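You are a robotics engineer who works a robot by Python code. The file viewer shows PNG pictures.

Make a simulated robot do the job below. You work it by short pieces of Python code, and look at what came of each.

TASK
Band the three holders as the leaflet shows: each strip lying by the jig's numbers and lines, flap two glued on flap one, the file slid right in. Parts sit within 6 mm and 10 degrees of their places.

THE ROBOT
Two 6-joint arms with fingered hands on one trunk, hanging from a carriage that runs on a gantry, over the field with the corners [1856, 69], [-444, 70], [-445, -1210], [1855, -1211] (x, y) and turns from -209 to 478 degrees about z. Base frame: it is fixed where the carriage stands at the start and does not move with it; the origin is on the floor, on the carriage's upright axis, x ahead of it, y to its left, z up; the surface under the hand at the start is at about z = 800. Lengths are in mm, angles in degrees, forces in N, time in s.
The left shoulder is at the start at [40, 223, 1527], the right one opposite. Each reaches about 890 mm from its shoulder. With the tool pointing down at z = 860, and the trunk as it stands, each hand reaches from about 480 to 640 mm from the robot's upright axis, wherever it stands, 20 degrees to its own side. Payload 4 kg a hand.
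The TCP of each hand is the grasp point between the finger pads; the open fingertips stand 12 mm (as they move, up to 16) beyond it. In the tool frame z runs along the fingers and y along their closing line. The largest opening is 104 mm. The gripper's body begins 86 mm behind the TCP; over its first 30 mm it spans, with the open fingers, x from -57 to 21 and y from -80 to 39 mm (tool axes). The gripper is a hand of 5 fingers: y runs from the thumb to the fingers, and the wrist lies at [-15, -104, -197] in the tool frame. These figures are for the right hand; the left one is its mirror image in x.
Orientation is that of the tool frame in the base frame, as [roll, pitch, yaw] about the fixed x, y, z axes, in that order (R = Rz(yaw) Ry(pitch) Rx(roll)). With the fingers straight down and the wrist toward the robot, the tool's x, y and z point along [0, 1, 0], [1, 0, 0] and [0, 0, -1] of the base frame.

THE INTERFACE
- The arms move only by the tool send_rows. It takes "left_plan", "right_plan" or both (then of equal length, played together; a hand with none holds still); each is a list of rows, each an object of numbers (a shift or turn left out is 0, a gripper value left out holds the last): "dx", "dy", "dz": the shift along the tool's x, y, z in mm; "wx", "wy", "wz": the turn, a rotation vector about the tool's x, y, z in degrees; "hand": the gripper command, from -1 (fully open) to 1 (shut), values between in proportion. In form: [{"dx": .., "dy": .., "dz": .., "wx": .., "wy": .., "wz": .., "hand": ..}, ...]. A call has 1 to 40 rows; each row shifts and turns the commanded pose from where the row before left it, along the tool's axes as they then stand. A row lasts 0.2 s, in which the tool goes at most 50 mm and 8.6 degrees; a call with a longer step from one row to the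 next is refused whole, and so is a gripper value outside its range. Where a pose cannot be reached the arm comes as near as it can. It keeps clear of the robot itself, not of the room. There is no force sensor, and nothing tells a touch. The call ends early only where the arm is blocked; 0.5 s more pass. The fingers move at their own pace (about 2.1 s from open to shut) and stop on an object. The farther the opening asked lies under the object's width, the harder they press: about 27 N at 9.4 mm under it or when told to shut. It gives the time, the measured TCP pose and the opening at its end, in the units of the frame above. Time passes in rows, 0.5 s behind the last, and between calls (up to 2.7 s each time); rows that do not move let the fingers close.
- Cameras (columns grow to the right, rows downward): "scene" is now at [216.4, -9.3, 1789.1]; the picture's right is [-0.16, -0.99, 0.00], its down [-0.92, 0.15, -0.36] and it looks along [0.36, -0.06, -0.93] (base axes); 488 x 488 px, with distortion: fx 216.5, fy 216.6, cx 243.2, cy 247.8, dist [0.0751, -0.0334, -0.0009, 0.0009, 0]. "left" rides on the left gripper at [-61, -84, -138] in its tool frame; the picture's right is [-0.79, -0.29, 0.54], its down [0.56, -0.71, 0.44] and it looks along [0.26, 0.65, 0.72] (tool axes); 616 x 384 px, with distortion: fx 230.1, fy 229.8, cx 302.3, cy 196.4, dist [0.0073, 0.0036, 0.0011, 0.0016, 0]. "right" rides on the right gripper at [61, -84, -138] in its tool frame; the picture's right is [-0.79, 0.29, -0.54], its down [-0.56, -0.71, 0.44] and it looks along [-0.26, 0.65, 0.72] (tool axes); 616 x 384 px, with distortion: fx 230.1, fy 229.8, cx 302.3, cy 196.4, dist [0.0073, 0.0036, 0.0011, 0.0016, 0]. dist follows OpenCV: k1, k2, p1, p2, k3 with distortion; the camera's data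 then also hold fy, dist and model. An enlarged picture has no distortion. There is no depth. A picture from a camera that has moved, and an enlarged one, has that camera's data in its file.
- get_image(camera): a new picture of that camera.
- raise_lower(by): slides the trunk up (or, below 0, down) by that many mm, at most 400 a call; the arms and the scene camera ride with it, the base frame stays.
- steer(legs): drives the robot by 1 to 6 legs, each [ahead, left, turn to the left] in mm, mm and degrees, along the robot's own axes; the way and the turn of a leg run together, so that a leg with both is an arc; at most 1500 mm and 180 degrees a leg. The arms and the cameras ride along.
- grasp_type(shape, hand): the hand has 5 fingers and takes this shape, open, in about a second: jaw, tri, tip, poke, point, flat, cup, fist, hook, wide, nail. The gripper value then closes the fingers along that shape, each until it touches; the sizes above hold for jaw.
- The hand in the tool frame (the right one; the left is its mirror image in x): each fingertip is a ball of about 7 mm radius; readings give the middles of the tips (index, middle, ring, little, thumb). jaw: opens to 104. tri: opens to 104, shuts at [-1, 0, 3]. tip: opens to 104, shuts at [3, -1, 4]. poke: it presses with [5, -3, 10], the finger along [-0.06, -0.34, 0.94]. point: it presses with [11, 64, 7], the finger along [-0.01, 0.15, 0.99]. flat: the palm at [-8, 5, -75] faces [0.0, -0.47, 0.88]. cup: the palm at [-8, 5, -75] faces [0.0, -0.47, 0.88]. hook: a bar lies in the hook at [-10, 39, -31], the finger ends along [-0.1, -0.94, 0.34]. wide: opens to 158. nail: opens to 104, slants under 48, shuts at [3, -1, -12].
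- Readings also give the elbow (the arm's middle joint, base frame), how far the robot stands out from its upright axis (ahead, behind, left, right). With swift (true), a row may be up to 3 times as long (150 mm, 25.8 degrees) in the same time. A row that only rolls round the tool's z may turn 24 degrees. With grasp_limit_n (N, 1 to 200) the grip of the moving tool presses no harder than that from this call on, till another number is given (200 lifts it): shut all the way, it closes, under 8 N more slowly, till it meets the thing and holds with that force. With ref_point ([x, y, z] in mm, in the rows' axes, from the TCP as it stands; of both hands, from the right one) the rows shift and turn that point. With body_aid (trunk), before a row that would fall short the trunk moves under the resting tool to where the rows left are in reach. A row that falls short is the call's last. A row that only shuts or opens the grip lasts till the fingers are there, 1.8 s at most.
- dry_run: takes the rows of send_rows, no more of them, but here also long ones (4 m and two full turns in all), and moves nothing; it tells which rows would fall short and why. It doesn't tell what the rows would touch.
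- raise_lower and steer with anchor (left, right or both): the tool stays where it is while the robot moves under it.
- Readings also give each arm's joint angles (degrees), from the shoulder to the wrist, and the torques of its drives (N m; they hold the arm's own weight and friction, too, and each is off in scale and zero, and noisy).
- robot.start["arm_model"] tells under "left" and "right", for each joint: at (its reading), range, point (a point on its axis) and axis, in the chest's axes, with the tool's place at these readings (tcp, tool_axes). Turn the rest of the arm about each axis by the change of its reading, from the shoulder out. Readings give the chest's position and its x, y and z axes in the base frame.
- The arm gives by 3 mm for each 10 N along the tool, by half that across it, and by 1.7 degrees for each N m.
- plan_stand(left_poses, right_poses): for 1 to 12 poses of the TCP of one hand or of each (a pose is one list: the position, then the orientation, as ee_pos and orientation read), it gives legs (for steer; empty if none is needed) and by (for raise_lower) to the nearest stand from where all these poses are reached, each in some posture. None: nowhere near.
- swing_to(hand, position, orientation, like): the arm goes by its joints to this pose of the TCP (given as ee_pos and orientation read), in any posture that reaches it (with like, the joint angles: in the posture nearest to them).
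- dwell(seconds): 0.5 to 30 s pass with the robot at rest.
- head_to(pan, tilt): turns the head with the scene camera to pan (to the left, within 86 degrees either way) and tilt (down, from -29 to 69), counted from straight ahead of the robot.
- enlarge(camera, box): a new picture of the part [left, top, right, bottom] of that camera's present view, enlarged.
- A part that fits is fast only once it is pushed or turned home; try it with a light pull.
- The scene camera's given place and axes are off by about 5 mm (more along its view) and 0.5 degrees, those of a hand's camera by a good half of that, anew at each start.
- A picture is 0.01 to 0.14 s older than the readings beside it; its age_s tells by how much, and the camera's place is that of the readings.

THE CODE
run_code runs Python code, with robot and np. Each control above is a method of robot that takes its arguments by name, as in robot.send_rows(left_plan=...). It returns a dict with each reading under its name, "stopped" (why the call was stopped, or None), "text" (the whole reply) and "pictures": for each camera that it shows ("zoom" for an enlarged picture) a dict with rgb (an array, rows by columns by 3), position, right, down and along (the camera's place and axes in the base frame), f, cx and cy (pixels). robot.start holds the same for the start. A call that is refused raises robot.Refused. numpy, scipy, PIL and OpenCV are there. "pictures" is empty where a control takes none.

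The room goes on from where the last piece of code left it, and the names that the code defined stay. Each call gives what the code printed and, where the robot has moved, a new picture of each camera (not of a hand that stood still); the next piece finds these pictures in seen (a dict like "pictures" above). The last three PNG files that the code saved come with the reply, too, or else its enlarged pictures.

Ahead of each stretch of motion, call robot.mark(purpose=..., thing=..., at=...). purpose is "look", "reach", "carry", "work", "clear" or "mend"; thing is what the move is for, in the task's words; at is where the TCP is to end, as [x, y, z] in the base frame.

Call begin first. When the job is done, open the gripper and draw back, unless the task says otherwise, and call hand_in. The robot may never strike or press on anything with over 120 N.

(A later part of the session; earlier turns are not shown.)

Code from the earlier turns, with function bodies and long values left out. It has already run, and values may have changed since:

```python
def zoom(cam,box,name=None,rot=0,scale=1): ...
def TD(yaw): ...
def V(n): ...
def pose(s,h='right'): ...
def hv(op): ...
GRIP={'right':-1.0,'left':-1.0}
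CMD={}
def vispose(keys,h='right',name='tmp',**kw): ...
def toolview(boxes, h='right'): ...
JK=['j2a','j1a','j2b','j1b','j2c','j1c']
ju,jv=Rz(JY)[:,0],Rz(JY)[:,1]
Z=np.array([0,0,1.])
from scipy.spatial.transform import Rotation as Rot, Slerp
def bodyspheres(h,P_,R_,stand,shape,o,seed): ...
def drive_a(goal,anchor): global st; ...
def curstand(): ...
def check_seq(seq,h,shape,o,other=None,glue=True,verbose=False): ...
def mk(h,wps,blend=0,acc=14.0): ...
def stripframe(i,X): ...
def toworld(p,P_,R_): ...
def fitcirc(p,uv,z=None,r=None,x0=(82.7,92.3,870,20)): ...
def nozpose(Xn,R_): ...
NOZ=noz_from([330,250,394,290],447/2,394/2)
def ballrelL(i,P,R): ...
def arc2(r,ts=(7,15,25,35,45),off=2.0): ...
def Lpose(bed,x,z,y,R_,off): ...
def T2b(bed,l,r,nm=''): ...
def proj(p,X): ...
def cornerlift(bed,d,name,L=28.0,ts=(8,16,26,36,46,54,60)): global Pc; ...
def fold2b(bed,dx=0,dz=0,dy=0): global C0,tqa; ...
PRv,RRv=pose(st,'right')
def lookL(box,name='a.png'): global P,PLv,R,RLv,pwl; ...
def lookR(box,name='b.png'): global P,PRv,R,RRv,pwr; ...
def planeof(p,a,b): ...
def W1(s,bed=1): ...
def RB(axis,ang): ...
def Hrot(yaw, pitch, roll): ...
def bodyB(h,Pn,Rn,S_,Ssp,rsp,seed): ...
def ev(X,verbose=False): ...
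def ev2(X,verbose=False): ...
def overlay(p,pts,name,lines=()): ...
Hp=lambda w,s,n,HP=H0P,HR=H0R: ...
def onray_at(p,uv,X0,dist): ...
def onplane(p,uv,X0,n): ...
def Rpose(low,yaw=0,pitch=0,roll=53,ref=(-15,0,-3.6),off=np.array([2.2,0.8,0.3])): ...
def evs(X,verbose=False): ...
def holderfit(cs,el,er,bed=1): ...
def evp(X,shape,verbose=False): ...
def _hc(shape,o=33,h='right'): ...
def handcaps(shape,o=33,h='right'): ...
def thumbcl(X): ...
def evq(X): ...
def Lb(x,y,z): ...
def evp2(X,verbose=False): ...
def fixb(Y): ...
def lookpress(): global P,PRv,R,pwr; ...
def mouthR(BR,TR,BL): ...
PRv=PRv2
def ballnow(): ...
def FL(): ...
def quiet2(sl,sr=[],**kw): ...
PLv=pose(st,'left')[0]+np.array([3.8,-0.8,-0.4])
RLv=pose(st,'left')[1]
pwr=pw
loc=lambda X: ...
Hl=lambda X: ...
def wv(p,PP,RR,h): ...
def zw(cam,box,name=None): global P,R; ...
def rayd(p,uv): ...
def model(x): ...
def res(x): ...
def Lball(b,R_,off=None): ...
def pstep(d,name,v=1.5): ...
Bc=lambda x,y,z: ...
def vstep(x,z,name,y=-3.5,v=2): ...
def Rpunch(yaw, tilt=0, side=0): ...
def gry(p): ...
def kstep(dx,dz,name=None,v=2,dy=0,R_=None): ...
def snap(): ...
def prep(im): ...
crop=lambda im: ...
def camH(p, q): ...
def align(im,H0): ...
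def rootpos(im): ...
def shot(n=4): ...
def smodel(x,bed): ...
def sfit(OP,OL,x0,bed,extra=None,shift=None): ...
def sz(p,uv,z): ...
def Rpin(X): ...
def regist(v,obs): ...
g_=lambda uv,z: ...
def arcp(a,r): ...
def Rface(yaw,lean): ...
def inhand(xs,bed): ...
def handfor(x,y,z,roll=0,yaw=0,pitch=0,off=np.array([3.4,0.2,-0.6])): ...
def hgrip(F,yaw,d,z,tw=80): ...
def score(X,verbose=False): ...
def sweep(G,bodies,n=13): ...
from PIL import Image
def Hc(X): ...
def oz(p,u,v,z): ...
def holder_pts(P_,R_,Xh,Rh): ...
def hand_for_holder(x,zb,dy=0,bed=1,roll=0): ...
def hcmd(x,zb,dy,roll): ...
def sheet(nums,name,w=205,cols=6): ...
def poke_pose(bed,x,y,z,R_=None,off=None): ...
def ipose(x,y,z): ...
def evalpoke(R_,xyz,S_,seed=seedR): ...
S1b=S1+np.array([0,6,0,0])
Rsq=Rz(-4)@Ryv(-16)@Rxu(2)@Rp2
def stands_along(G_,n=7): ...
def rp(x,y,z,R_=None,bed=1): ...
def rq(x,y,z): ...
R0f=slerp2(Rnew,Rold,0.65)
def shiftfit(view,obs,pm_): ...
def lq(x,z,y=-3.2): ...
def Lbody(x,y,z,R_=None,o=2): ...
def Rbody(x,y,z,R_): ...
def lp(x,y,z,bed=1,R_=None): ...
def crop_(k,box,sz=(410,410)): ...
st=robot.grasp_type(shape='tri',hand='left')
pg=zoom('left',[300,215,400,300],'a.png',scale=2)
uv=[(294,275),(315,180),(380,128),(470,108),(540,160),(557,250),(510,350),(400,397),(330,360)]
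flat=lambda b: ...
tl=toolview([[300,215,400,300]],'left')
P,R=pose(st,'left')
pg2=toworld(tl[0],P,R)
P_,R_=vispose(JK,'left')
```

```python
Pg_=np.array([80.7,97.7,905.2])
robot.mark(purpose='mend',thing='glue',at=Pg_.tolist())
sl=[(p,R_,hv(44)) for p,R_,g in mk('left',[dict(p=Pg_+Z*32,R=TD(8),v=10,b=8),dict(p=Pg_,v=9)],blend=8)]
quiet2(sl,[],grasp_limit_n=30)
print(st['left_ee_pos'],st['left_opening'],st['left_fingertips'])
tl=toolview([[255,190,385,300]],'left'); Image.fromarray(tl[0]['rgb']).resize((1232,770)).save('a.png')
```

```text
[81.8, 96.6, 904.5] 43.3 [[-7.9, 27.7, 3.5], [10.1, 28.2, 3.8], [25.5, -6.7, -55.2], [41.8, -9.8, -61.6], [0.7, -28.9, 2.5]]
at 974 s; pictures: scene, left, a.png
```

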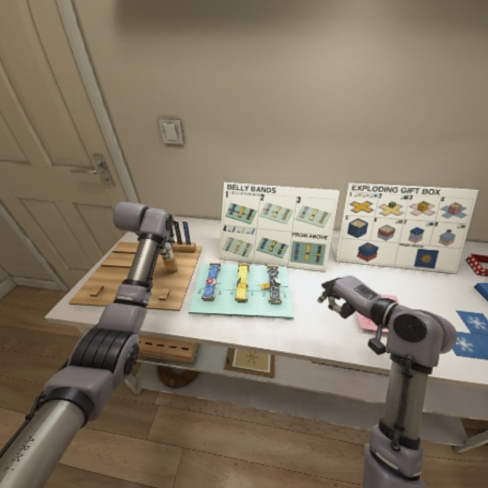

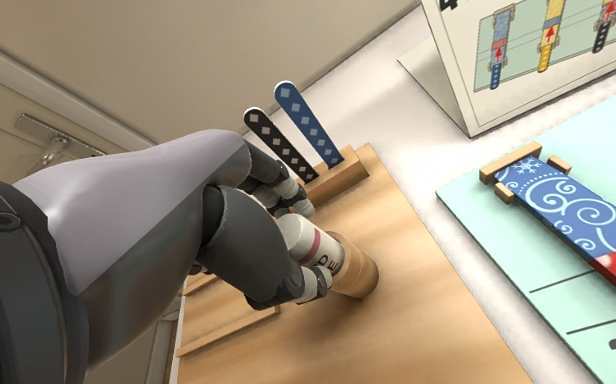

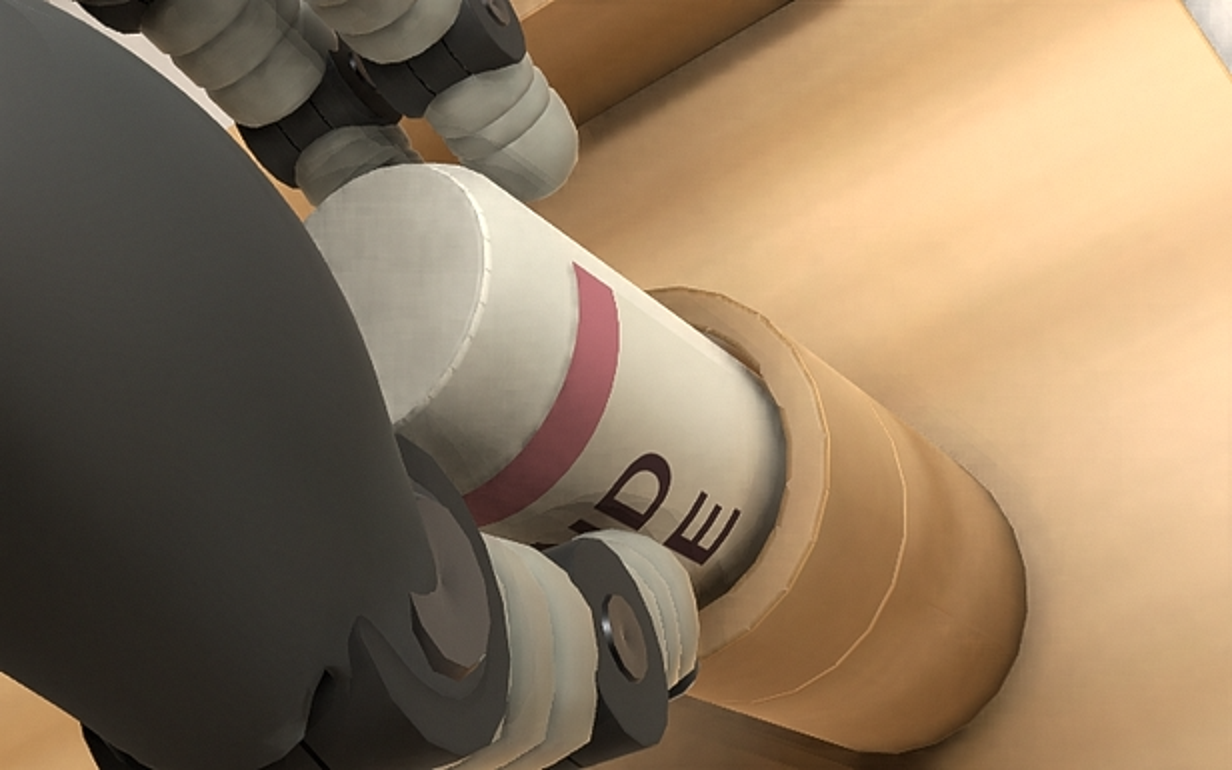

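```python
P,R=pose(st,'left'); pg2=toworld(tl[0],P,R)
c_,_=fitcirc(pg2,[(u/2,v/2) for u,v in [(320,205),(370,172),(430,165),(475,205),(490,260),(462,355),(410,415)]],r=14.0,x0=(80,96,929,14.)); print(c_,_, R.T@(np.r_[c_[:3]]-P))
print(fitcirc(pg2,[(u/2,v/2) for u,v in [(650,290),(700,289),(760,313),(812,372),(829,440),(822,520),(790,590),(745,632)]],z=870))
```

```text
[ 76.1 100.9 923.1  14. ] [-0.09 -0.07  0.26 -0.09 -0.01 -0.18  0.17] [  5.02   5.11 -18.59]
(array([ 78.1,  96. , 870. ,  22.8]), array([ 0.04, -0.01, -0.06,  0.1 , -0.12, -0.  ,  0.2 , -0.14]))
at 974 s; pictures: none, as the robot has not moved
```

```python
c=CMD['left'][0]+np.array([-1.3,1.2,0.3])
quiet2([(c,TD(8),hv(36))]+[(c,TD(8),hv(18))]*5,[],grasp_limit_n=5)
print(st['left_ee_pos'],st['left_opening'],st['left_fingertips'])
Pcup=CMD['left'][0].copy(); Pcup_read=np.array(st['left_ee_pos'])
assert st['left_opening']>22
offv=np.array([3.5,0.5,-0.4])
tgt=nozpose(W1([22,0,872]),TD(-8))-offv
robot.mark(purpose='carry',thing='glue',at=[float(v) for v in tgt.round()])
sl=mk('left',[dict(p=c+Z*45,v=14),dict(p=c+Z*80,v=22,b=14),dict(p=[250,60,985],R=TD(0),v=42,b=60),dict(p=tgt,R=TD(-8),v=30)],blend=10)
check_seq(sl,'left','tri',26,glue=False); print(len(sl))
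quiet2(sl,[])
lookL([290,210,400,320],'a.png'); lookR([185,135,265,205],'b.png')
print(stripframe(1,PLv+RLv@NOZ))
```

```text
[80.3, 98.1, 904.5] 26.4 [[-7.3, 16.8, 3.4], [10.1, 16.2, 2.7], [27.1, -6.0, -61.8], [43.5, -8.5, -68.8], [-0.3, -24.3, 2.9]]
min qual 10 obst 52 other 999
15
vis [385.16  46.93 959.55] [-179.86   -0.03  172.09] n 5 rms 0.06 read [381.37  46.83 959.05] vis-cmd [ 3.47 -0.75 -2.45]
vis [596.73 -42.27 908.77] [ 147.68   -4.01 -138.68] n 3 rms 0.05 read [594.31 -42.67 909.08] vis-cmd [ 1.93  0.93 -1.73]
[ 21.76  -1.44 869.95]
at 980 s; pictures: scene, left, a.png, b.png
```

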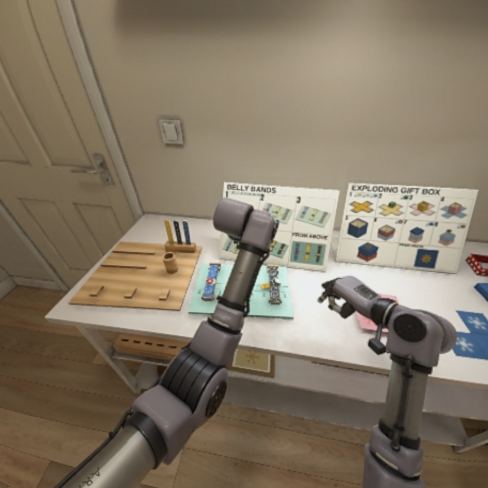

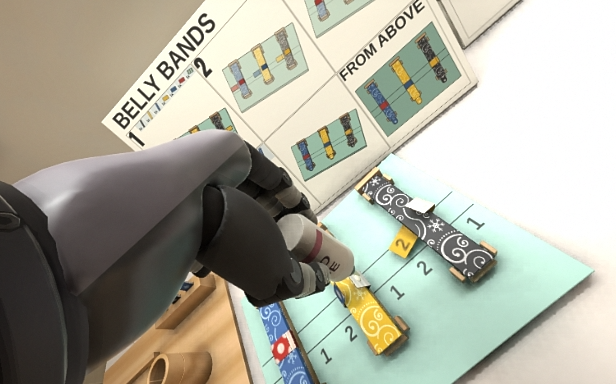

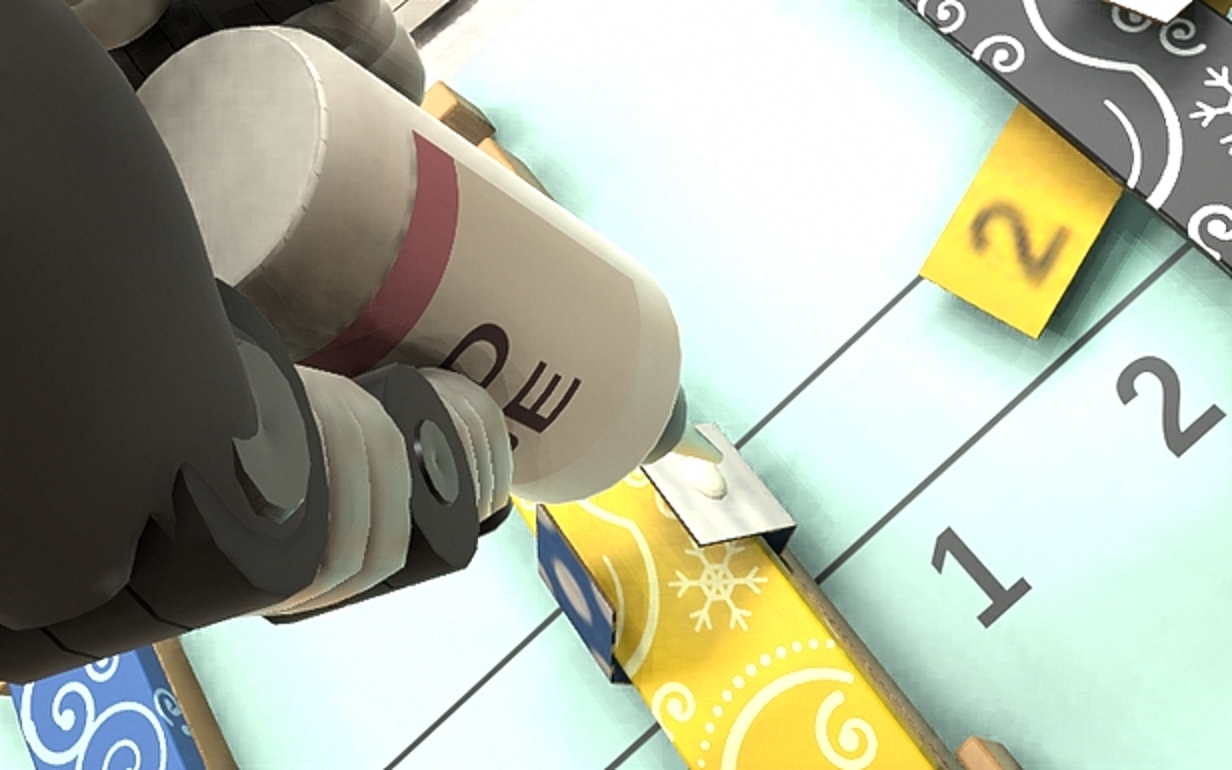

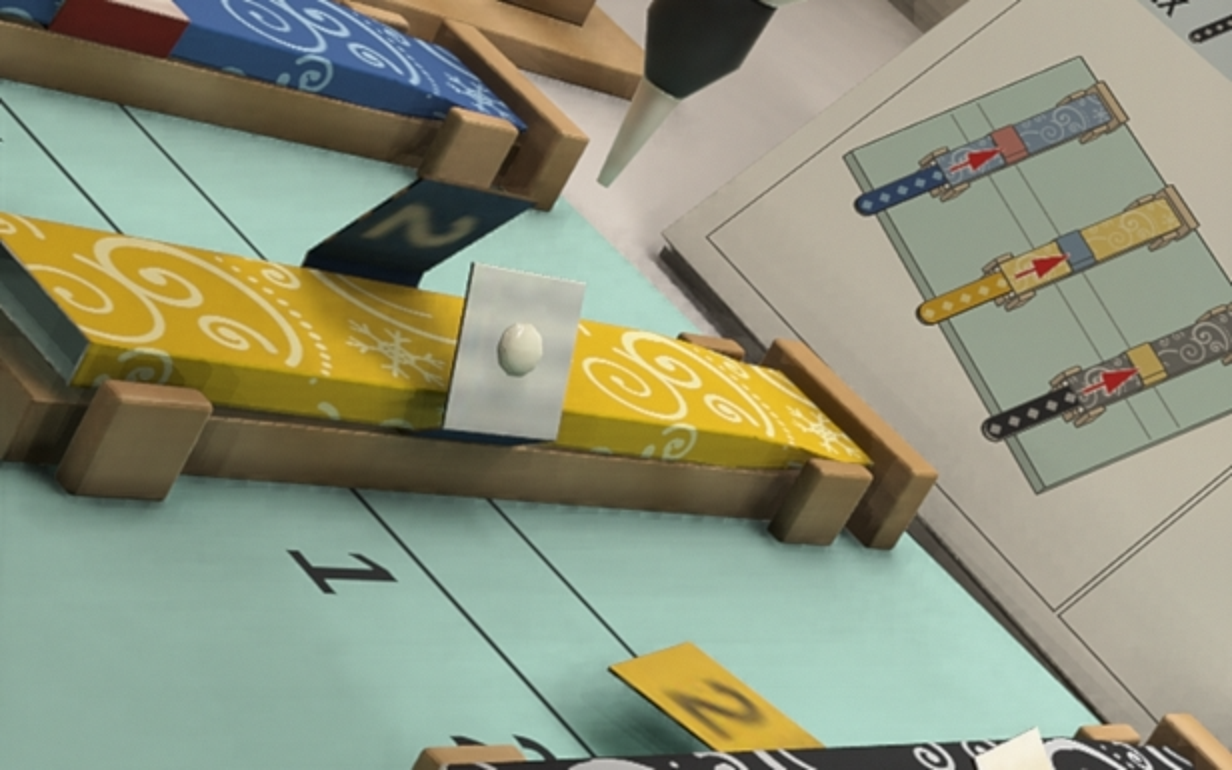

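```python
nz=T2b(1,(719,461),(604,185),'noz')
for nm,l,r in [('Tf',(700,546),(472,263)),('Bf',(796,527),(444,429)),('Br',(718,424),(556,440)),('Ef',(614,619),(418,178)),('Er',(541,504),(535,203)),('B2f',(612,680),(303,264)),('dot',(697,475),(520,350))]: T2b(1,l,r,nm)
NOZ=RLv.T@(W1(nz)-PLv); print(NOZ)
```

```text
noz [ 24.4 -10.4 872.6] [0.48, 0.48]
Tf [  9.9  -9.4 849.7] [0.07, 0.07]
Bf [ 19.8  -9.4 827.9] [0.32, 0.32]
Br [ 20.5  10.8 828.5] [0.19, 0.19]
Ef [ -6.5  -9.8 853.2] [0.27, 0.27]
Er [ -5.5  10.6 853.7] [0.41, 0.41]
B2f [-19.5  -8.5 829.3] [0.08, 0.08]
dot [ 14.1   2.6 839.2] [0.09, 0.09]
[-3.09 -9.36 86.93]
at 980 s; pictures: none, as the robot has not moved
```

```python
c=CMD['left'][0]; nz0=nz.copy()
def nq(x,y,z): return c+ju*(x-nz0[0])+jv*(y-nz0[1])+Z*(z-nz0[2])
robot.mark(purpose='work',thing='glue on flap one of the blue strip',at=[float(v) for v in nq(4,-0.5,836).round()])
quiet2(mk('left',[dict(p=nq(18,-0.8,850),v=9,b=5),dict(p=nq(12.9,-0.8,844.6),v=3),dict(p=nq(8.5,-0.8,842),v=2.5)],blend=2),[])
lookL([320,250,390,310],'a.png'); lookR([190,140,240,190],'b.png')
print(stripframe(1,PLv+RLv@NOZ))
```

```text
vis [369.09  55.52 929.05] [-179.83    0.05  172.07] n 5 rms 0.06 read [365.17  56.24 928.62] vis-cmd [ 4.13 -0.24 -2.31]
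vis [596.58 -42.35 908.82] [ 147.66   -4.03 -138.68] n 3 rms 0.05 read [594.3  -42.77 908.99] vis-cmd [ 1.78  0.85 -1.68]
[  9.31  -0.42 842.15]
at 982 s; pictures: scene, left, a.png, b.png
```

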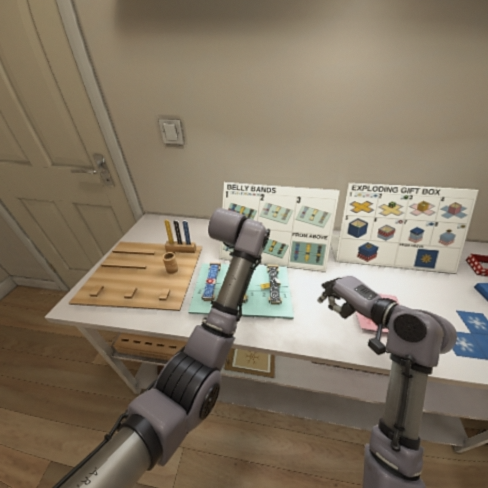

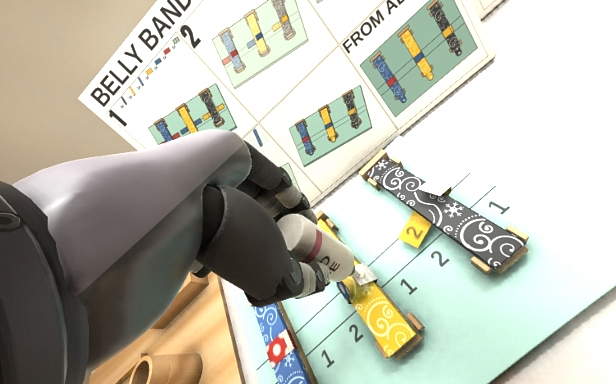

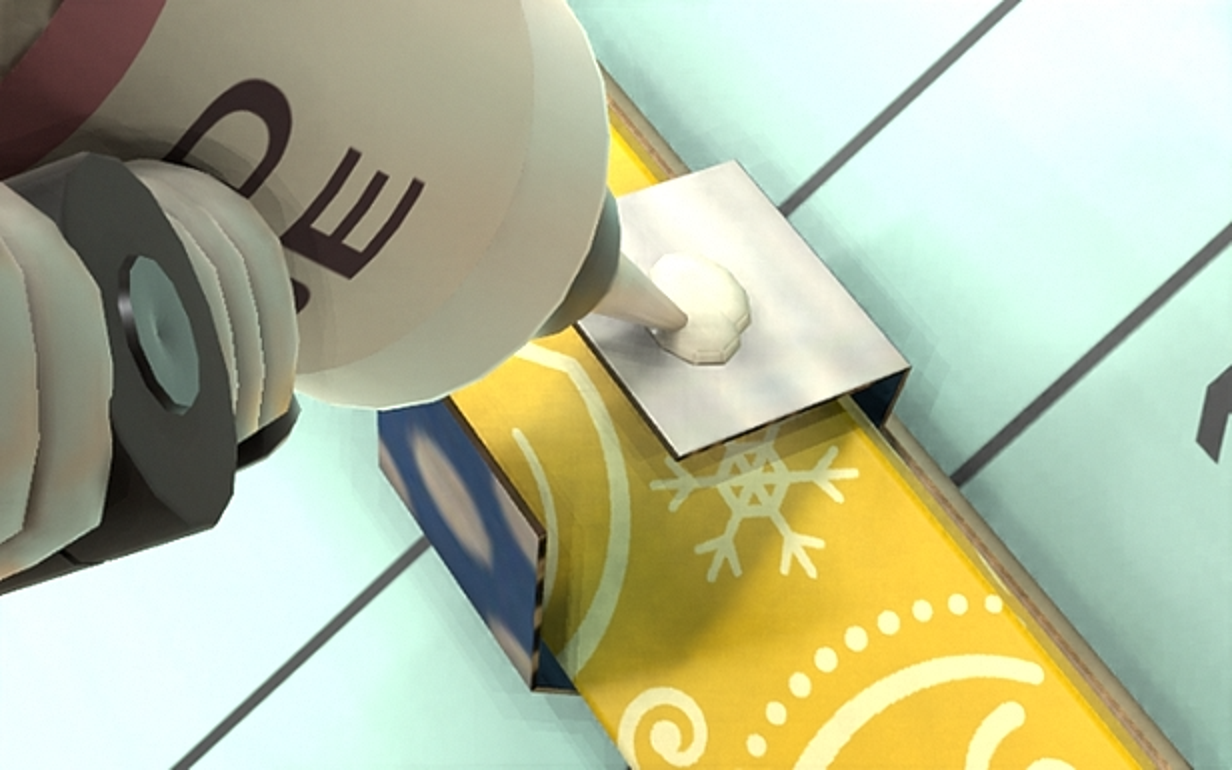

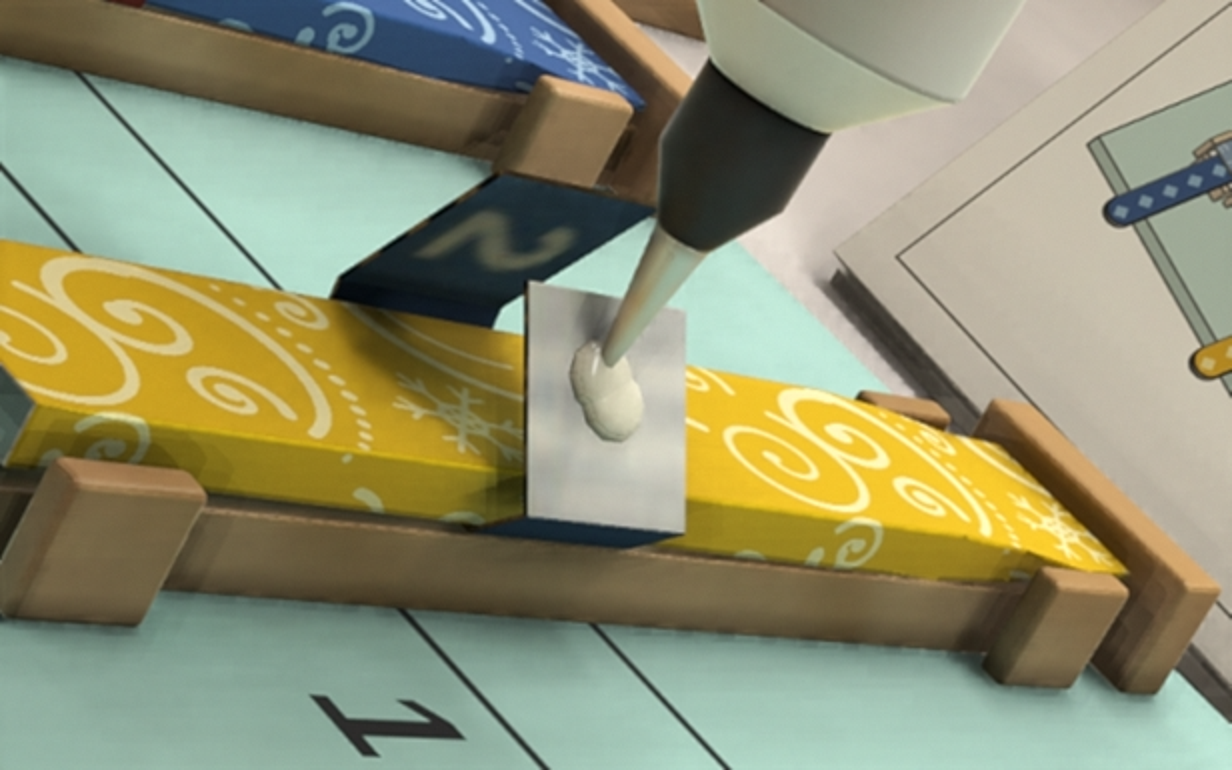

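```python
TDAB1=st['clock']
offv=PLv-CMD['left'][0]; c=CMD['left'][0]
tgt=nozpose(W1([11,14.5,856],2),TD(-20))-offv
robot.mark(purpose='carry',thing='glue',at=[float(v) for v in tgt.round()])
sl=mk('left',[dict(p=c+Z*9+ju*8,v=6,b=5),dict(p=c+Z*26+ju*30,v=18,b=15),dict(p=tgt+Z*13-ju*10,R=TD(-20),v=26,b=10),dict(p=tgt,v=9)],blend=8)
Ar=bodyspheres('right',*pose(st,'right'),curstand(),'poke',0,st['right_joint angles'])
check_seq(sl,'left','tri',26,glue=False,other=Ar[:2]); print(len(sl))
quiet2(sl,[])
lookL([320,250,390,310],'a.png'); lookR([235,175,295,235],'b.png')
print(stripframe(2,PLv+RLv@NOZ))
```

```text
min qual -6 obst 72 other 103
10
vis [479.02  80.27 944.2 ] [179.85  -0.16 160.14] n 2 rms 0.04 read [475.68  80.47 944.1 ] vis-cmd [ 2.18 -0.82 -1.04]
vis [596.62 -42.36 908.72] [ 147.66   -4.03 -138.67] n 3 rms 0.05 read [594.29 -42.67 909.  ] vis-cmd [ 1.82  0.84 -1.78]
[  8.91  14.42 857.24]
at 984 s; pictures: scene, left, a.png, b.png
```

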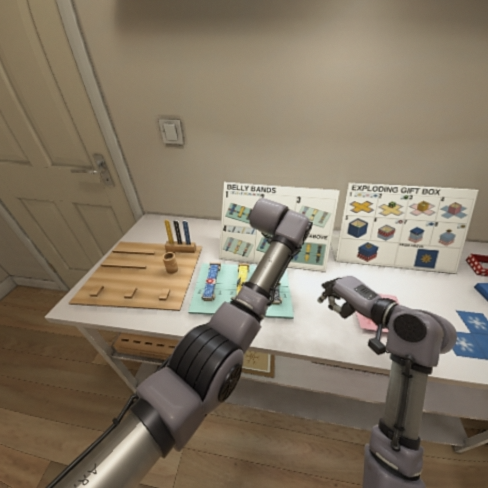

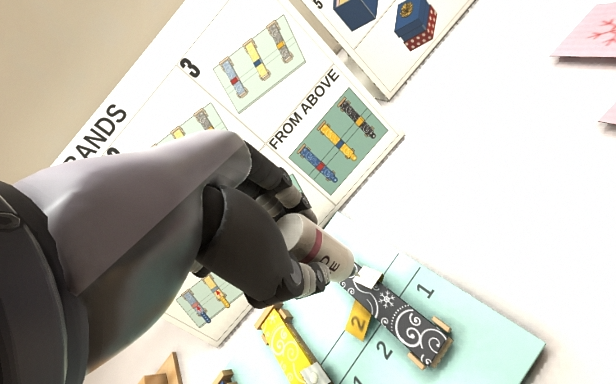

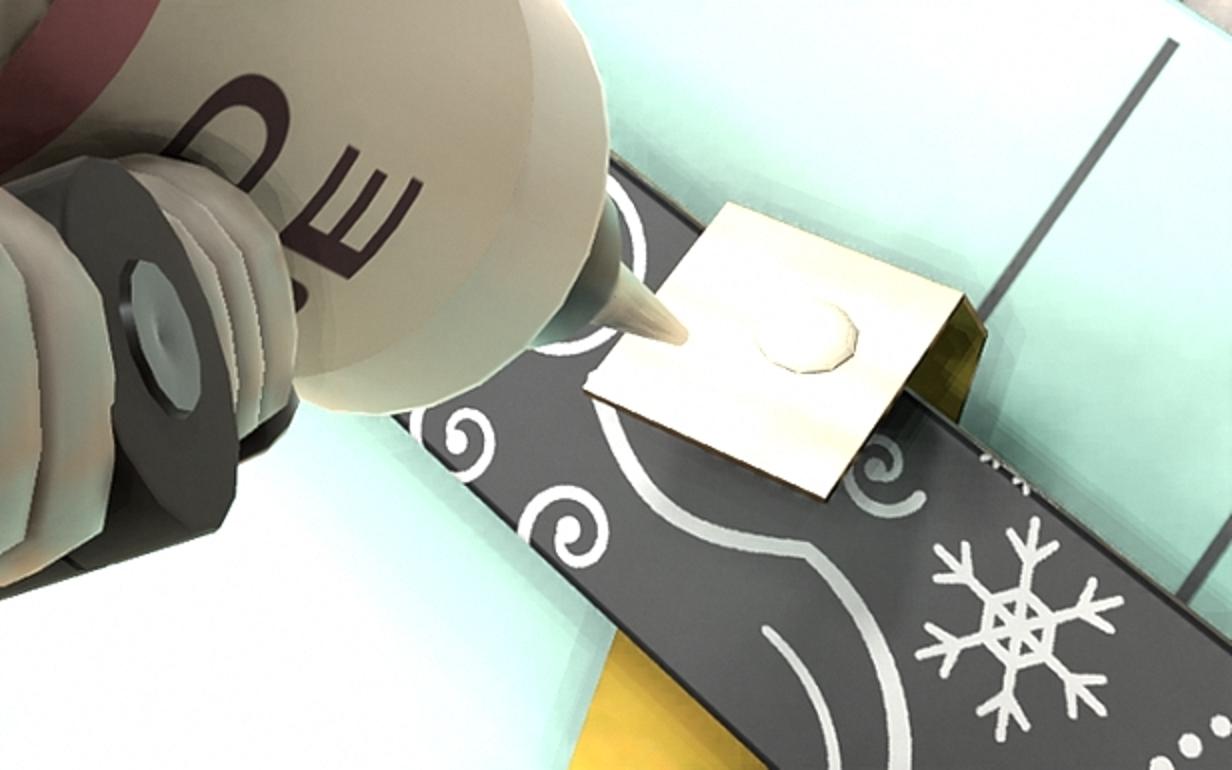

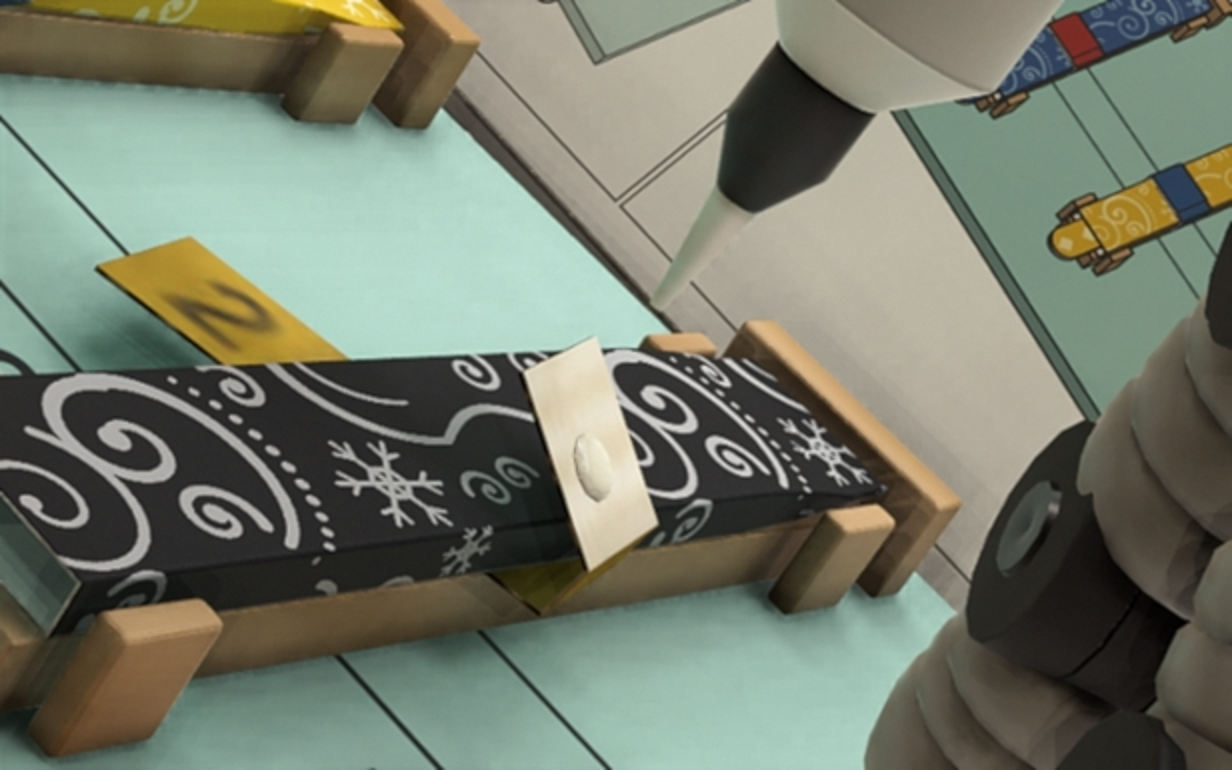

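```python
nz0=T2b(2,(684,337),(657,306),'noz')
cs={nm:T2b(2,l,r,nm) for nm,l,r in [('Tf',(826,497),(524,371)),('Tr',(586,389),(595,337)),('Bf',(965,293),(590,572)),('Br',(728,202),(658,524))]}
Bm=(cs['Bf']+cs['Br'])/2; Tm=(cs['Tf']+cs['Tr'])/2; tg=Bm+(Tm-Bm)*16/24; print(tg,st['left_joint angles'])
c=CMD['left'][0]
robot.mark(purpose='work',thing='glue on flap one of the yellow strip',at=[float(v) for v in nq(*tg).round()])
quiet2(mk('left',[dict(p=nq(*(tg+[1,0,4])),v=5,b=2),dict(p=nq(*(tg+[-0.6,0,-2.2])),v=2.3)],blend=2),[])
print(st['left_joint angles']); TDAB2=st['clock']
z_=zoom('left',[320,250,390,310],'a.png',scale=2); z_=zoom('right',[235,175,295,235],'b.png',scale=2)
```

```text
noz [  8.6  13.3 857.7] [0.07, 0.07]
Tf [  5.1   2.5 845.4] [0.0, 0.0]
Tr [ -0.8  22.5 845.1] [0.03, 0.03]
Bf [ 23.5   7.8 830.8] [0.01, 0.01]
Br [ 17.5  27.9 830.8] [0.02, 0.02]
[  8.25  14.25 840.41] [73.6, -16.1, 0.0, 38.5, -8.1, -75.4, 4.7]
[72.0, -16.0, 0.0, 38.2, -8.4, -73.6, 4.7]
at 986 s; pictures: scene, left, a.png, b.png
```

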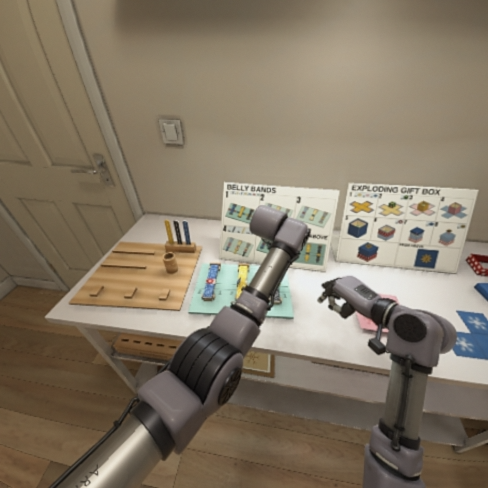

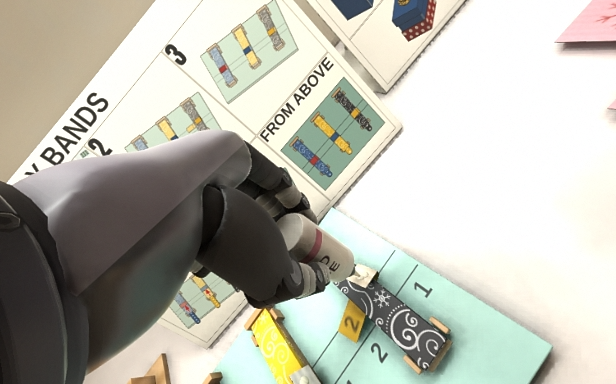

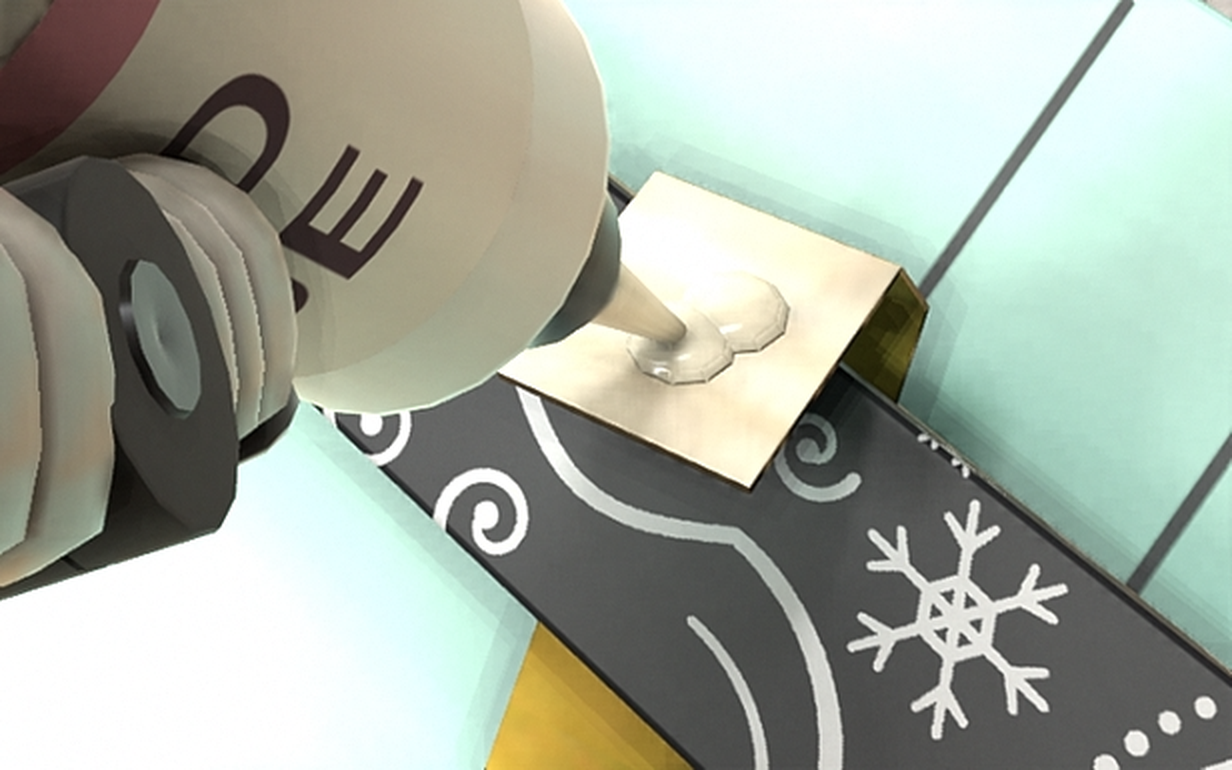

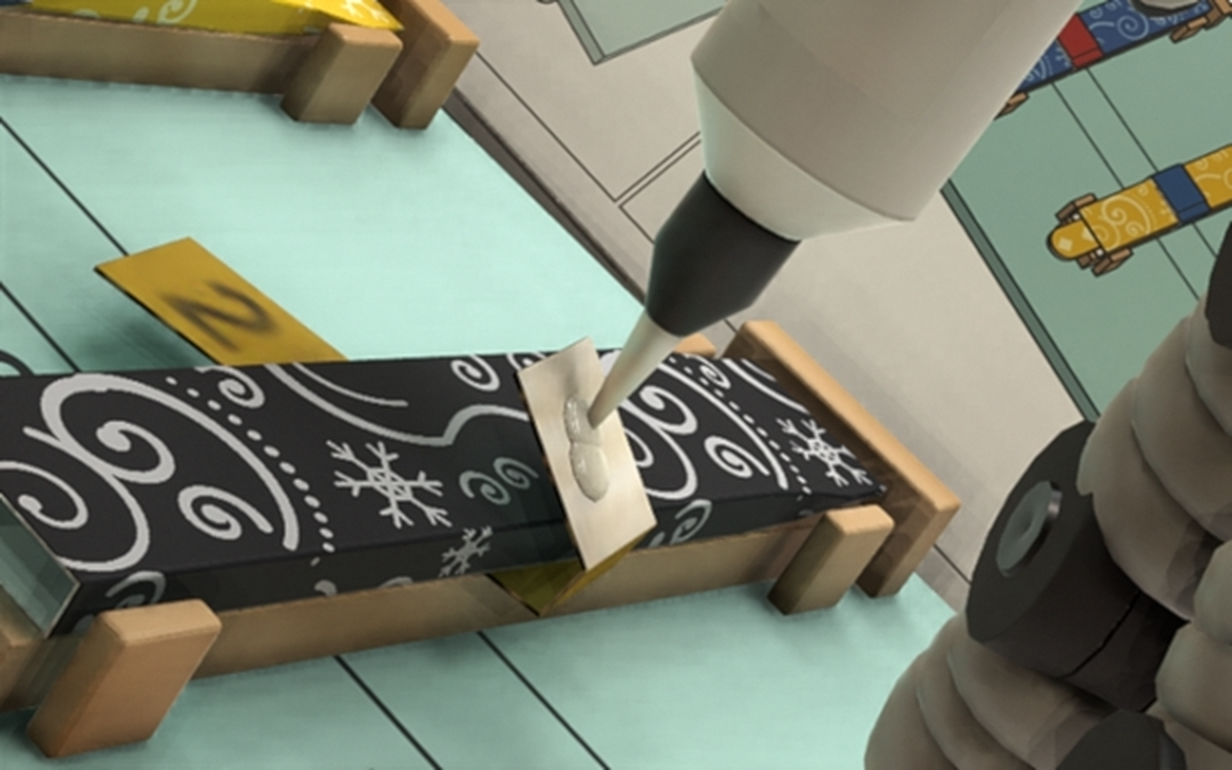

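```python
ax=NOZ-np.array([1.5,-1.5,3]); ax/=np.linalg.norm(ax)
v_=np.cross(ax,[0,0,1]); Qr=Rot.from_rotvec(v_/np.linalg.norm(v_)*np.arcsin(np.linalg.norm(v_))).as_matrix()
Rb=TD(4)@Qr; print(Rb@ax)
CUP=np.array([78.4,96.6])
Ph_=np.r_[CUP,872]-Rb@NOZ
c=CMD['left'][0]
robot.mark(purpose='carry',thing='glue',at=[float(v) for v in (Ph_-Z*56).round()])
sl=mk('left',[dict(p=c+Z*16+ju*1-jv*3,v=8,b=8),dict(p=[400,55,975],R=TD(-10),v=36,b=40),dict(p=[200,70,992],R=Rb,v=45,b=60),dict(p=Ph_+Z*28,v=36,b=16),dict(p=Ph_,v=10)],blend=10)
o=check_seq(sl,'left','tri',26,glue=False); print(len(sl),[round((s[0]+s[1]@NOZ)[2]) for s in sl],[round((s[0]+s[1]@NOZ)[0]) for s in sl])
quiet2(sl,[])
tl=toolview([[300,215,400,315]],'left'); Image.fromarray(tl[0]['rgb']).resize((1232,770)).save('a.png')
z_=zoom('right',[150,50,210,120],'b.png',scale=1.5)
```

```text
[-0.  0. -1.]
min qual -6 obst 66 other 999
17 [847, 853, 860, 870, 882, 890, 894, 898, 901, 903, 903, 902, 901, 897, 891, 881, 872] [476, 475, 465, 441, 410, 373, 329, 284, 239, 197, 163, 128, 97, 82, 79, 78, 78]
at 990 s; pictures: scene, left, a.png, b.png
```

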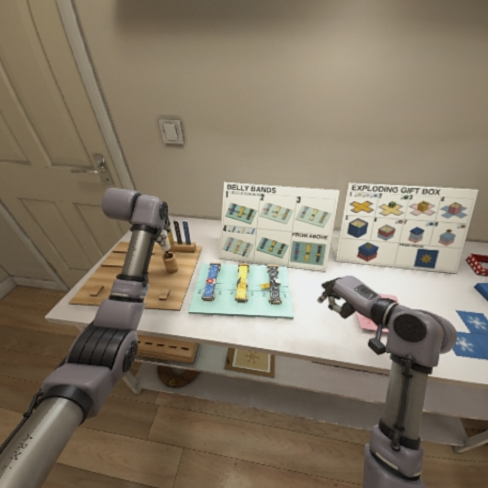

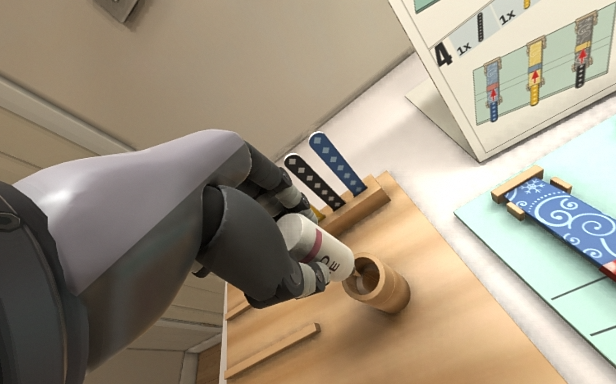

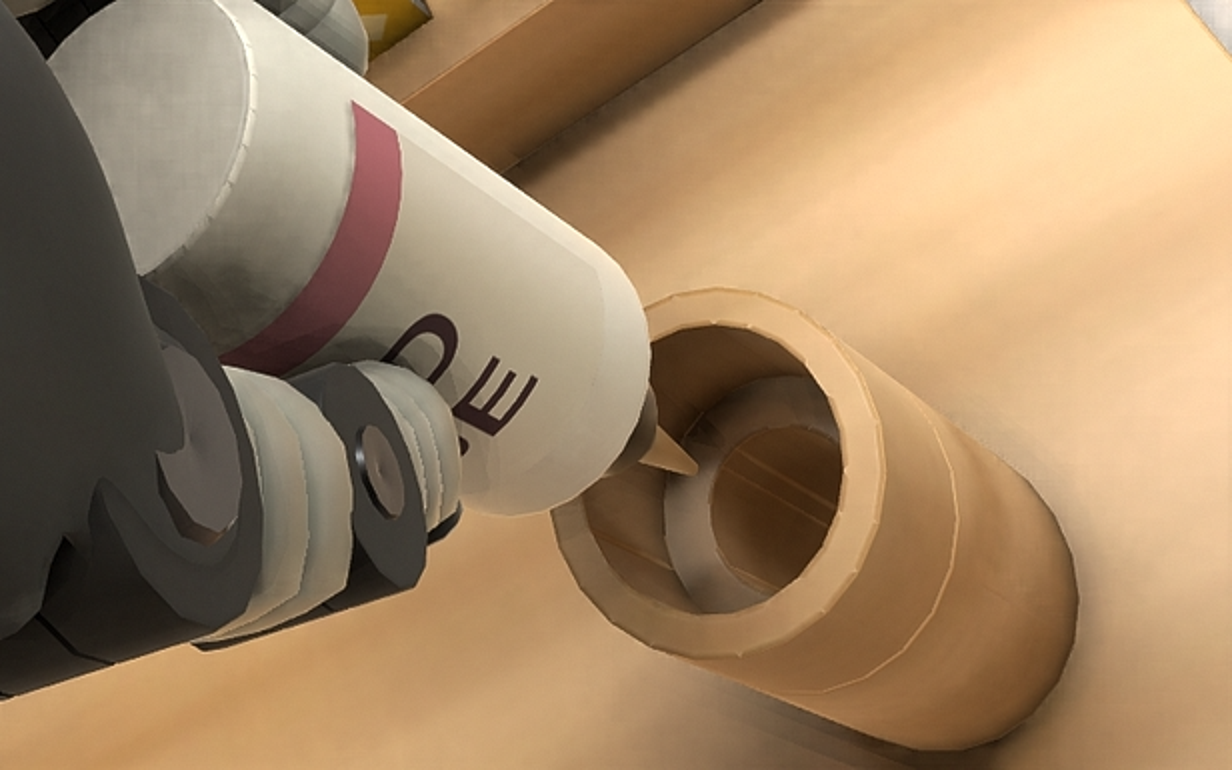

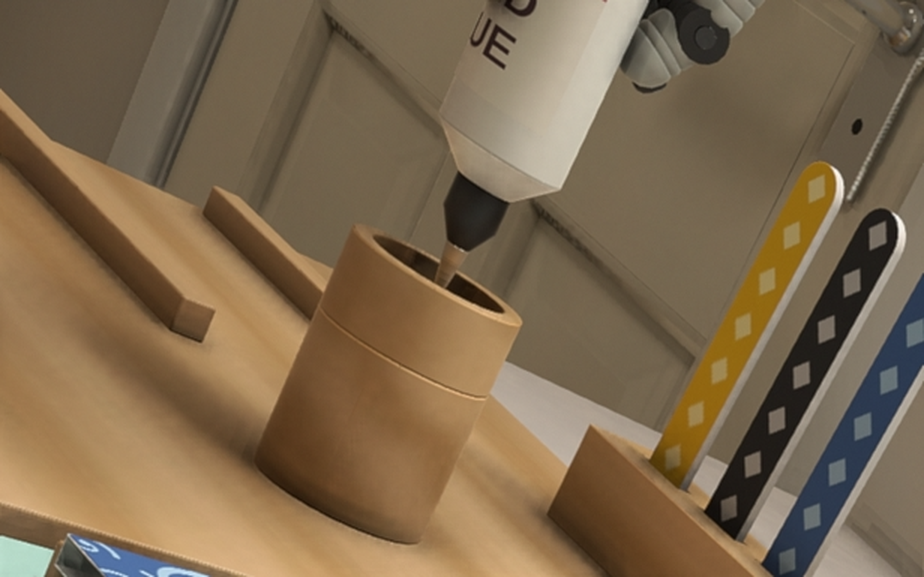

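```python
P,R=pose(st,'left'); pg2=toworld(tl[0],P,R)
cc,_=fitcirc(pg2,[(u/2,v/2) for u,v in [(655,305),(725,287),(800,308),(862,375),(887,470),(858,570),(790,638),(700,658),(610,618),(556,540)]],z=870); print(cc,P+R@NOZ,P-CMD['left'][0])
d=np.r_[cc[:2]-(P+R@NOZ)[:2],0]; print(d)
c=CMD['left'][0]+np.clip(d,-3,3)
dz=(P+R@NOZ)[2]-817.5
quiet2(mk('left',[dict(p=c-Z*18,v=9),dict(p=c-Z*(dz-10),v=9),dict(p=c-Z*dz,v=4)],blend=4),[])
print(st['left_ee_pos'],CMD['left'][0],st['left_joint torques'])
z_=zoom('right',[150,50,210,120],'b.png',scale=1.5)
```

```text
[ 79.2  95.9 870.   22.9] [ 77.78  95.98 871.84] [-0.48 -0.83 -0.16]
[ 1.42 -0.08  0.  ]
[80.7, 98.1, 906.6] [ 81.39  97.85 905.12] [20.21, 3.48, 0.22, 6.22, -0.66, 1.05, -0.04]
at 992 s; pictures: scene, left, b.png
```

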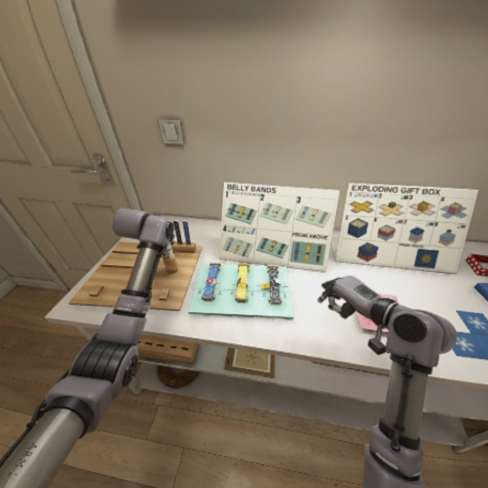

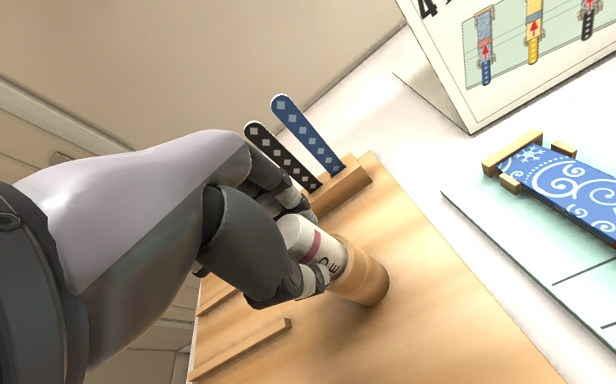

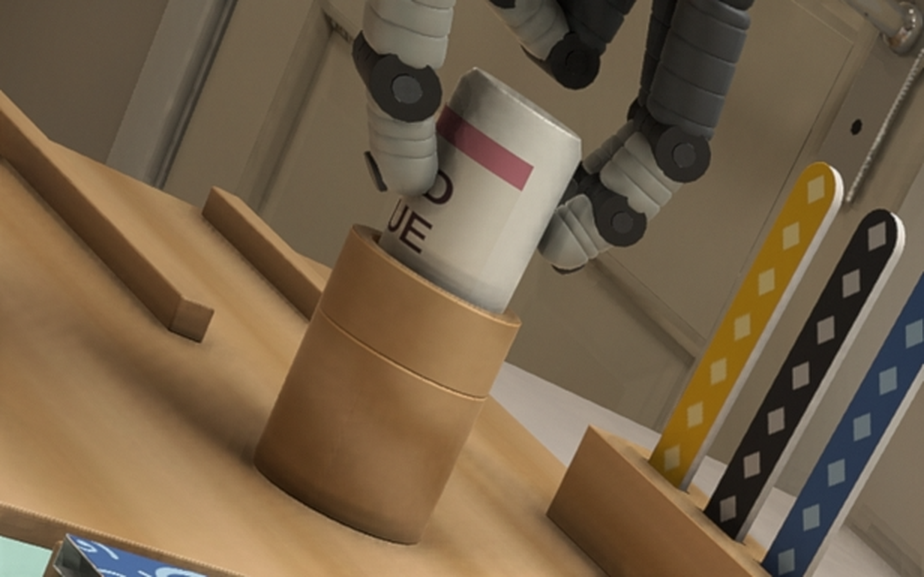

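```python
c,Rc_=CMD['left']
robot.mark(purpose='clear',thing='glue',at=[240,20,925])
sl=[(c,Rc_,hv(52))]*3+mk('left',[dict(p=c+Z*48,g=hv(52),v=16,b=16),dict(p=[240,20,925],R=R0f,v=36)],blend=16)
sl=[(p,R_,hv(52)) for p,R_,g in sl]
o=check_seq(sl[6:],'left','tri',52,verbose=False)
quiet2(sl,[],grasp_limit_n=30)
robot.mark(purpose='reach',thing='flap two of the blue strip',at=[float(v) for v in lp(-30,-1,843).round()])
st=robot.grasp_type(shape='tip',hand='left'); GRIP['left']=-1
drive_a(S1b[:3]+np.array([0,2,0]),'left')
print(curstand(),CMD['left'][0],CMD['right'][0],st['clock'])
```

```text
min qual 9 obst 10 other 999
base [ 397.8 -690.2   87.7] None [476.2, -21.1, 911.3] [41.0, -6.4, 0.0, 90.3, 44.0, -79.7, -34.1]
[ 395.1 -687.7   87.7 1113.2] [239.3  20.5 924.9] [476.2 -21.1 911.3] 998.6
at 999 s; pictures: scene, right, left
```

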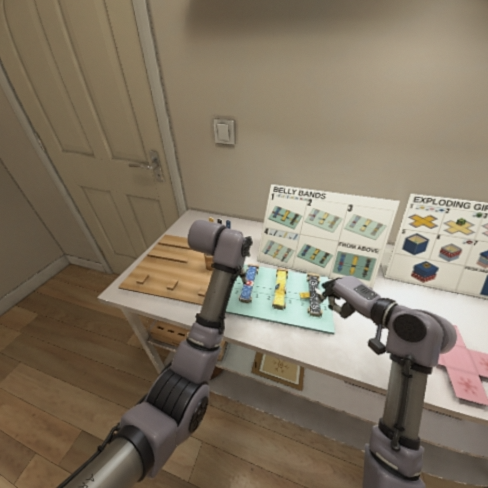

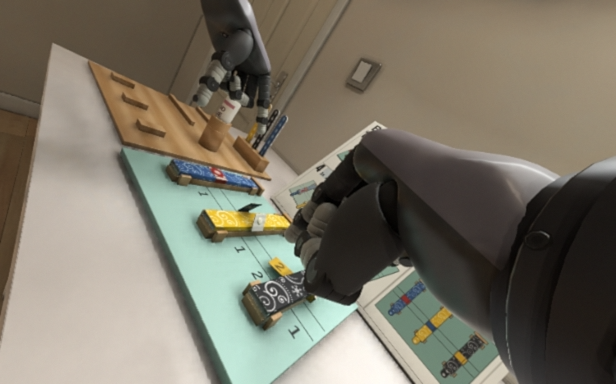

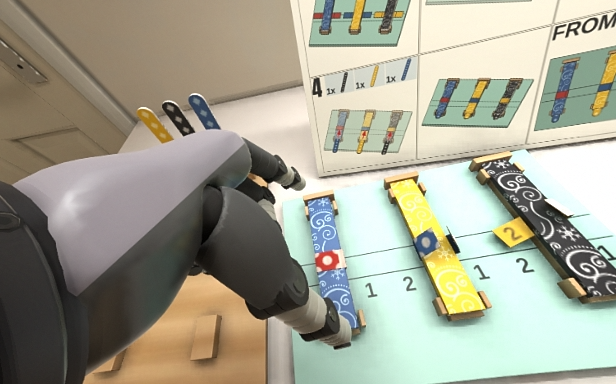

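```python
offL=np.array([3.6,1.4,0.4]); offR=np.array([1.0,0.2,0.6])
robot.mark(purpose='work',thing='flap one of the blue strip',at=[float(v) for v in rp(21,-1,828).round()])
sl=[(p,R_,hv(3)) for p,R_,g in mk('left',[dict(p=lp(-22,46,885),R=R0f,v=16,b=20),dict(p=lp(-3,45,856),v=9,b=8),dict(p=lp(-3,44,842),v=4)],blend=10)]
sr=mk('right',[dict(p=rp(38,-8,862),R=Rsq,v=16,b=20),dict(p=rp(33,-1,838),v=9,b=6),dict(p=rp(32,-1,826),v=4)],blend=10)
print(len(sl),len(sr)); check_seq(sl,'left','tip',20); check_seq(sr,'right','poke',0)
quiet2(sl,sr,grasp_limit_n=12)
tqa=list(st['left_joint torques']); tq0R=list(st['right_joint torques']); print(st['left_opening'])
lookL([290,260,420,370],'a.png'); lookR([245,170,345,260],'b.png')
cur=stripframe(1,PRv+RRv@np.array(st['right_fingertips'][0])); print('idx',cur,ballrelL(1,PLv,RLv))
```

```text
16 13
min qual -1 obst 1 other 999
min qual 14 obst -7 other 999
3.8
vis [352.09  86.22 843.19] [-176.23   20.84 -161.91] n 2 rms 0.04 read [347.9   87.23 842.96] vis-cmd [ 4.3  -0.73 -0.35]
vis [397.8   50.99 825.56] [ 147.46   -3.99 -130.81] n 3 rms 0.02 read [394.85  51.71 824.1 ] vis-cmd [ 1.06  1.22 -2.21]
idx [ 31.89  -0.33 822.82] [[  0.42  49.93 840.9 ]
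 [ -2.04  31.89 841.29]]
at 1003 s; pictures: scene, right, left, a.png, b.png
```

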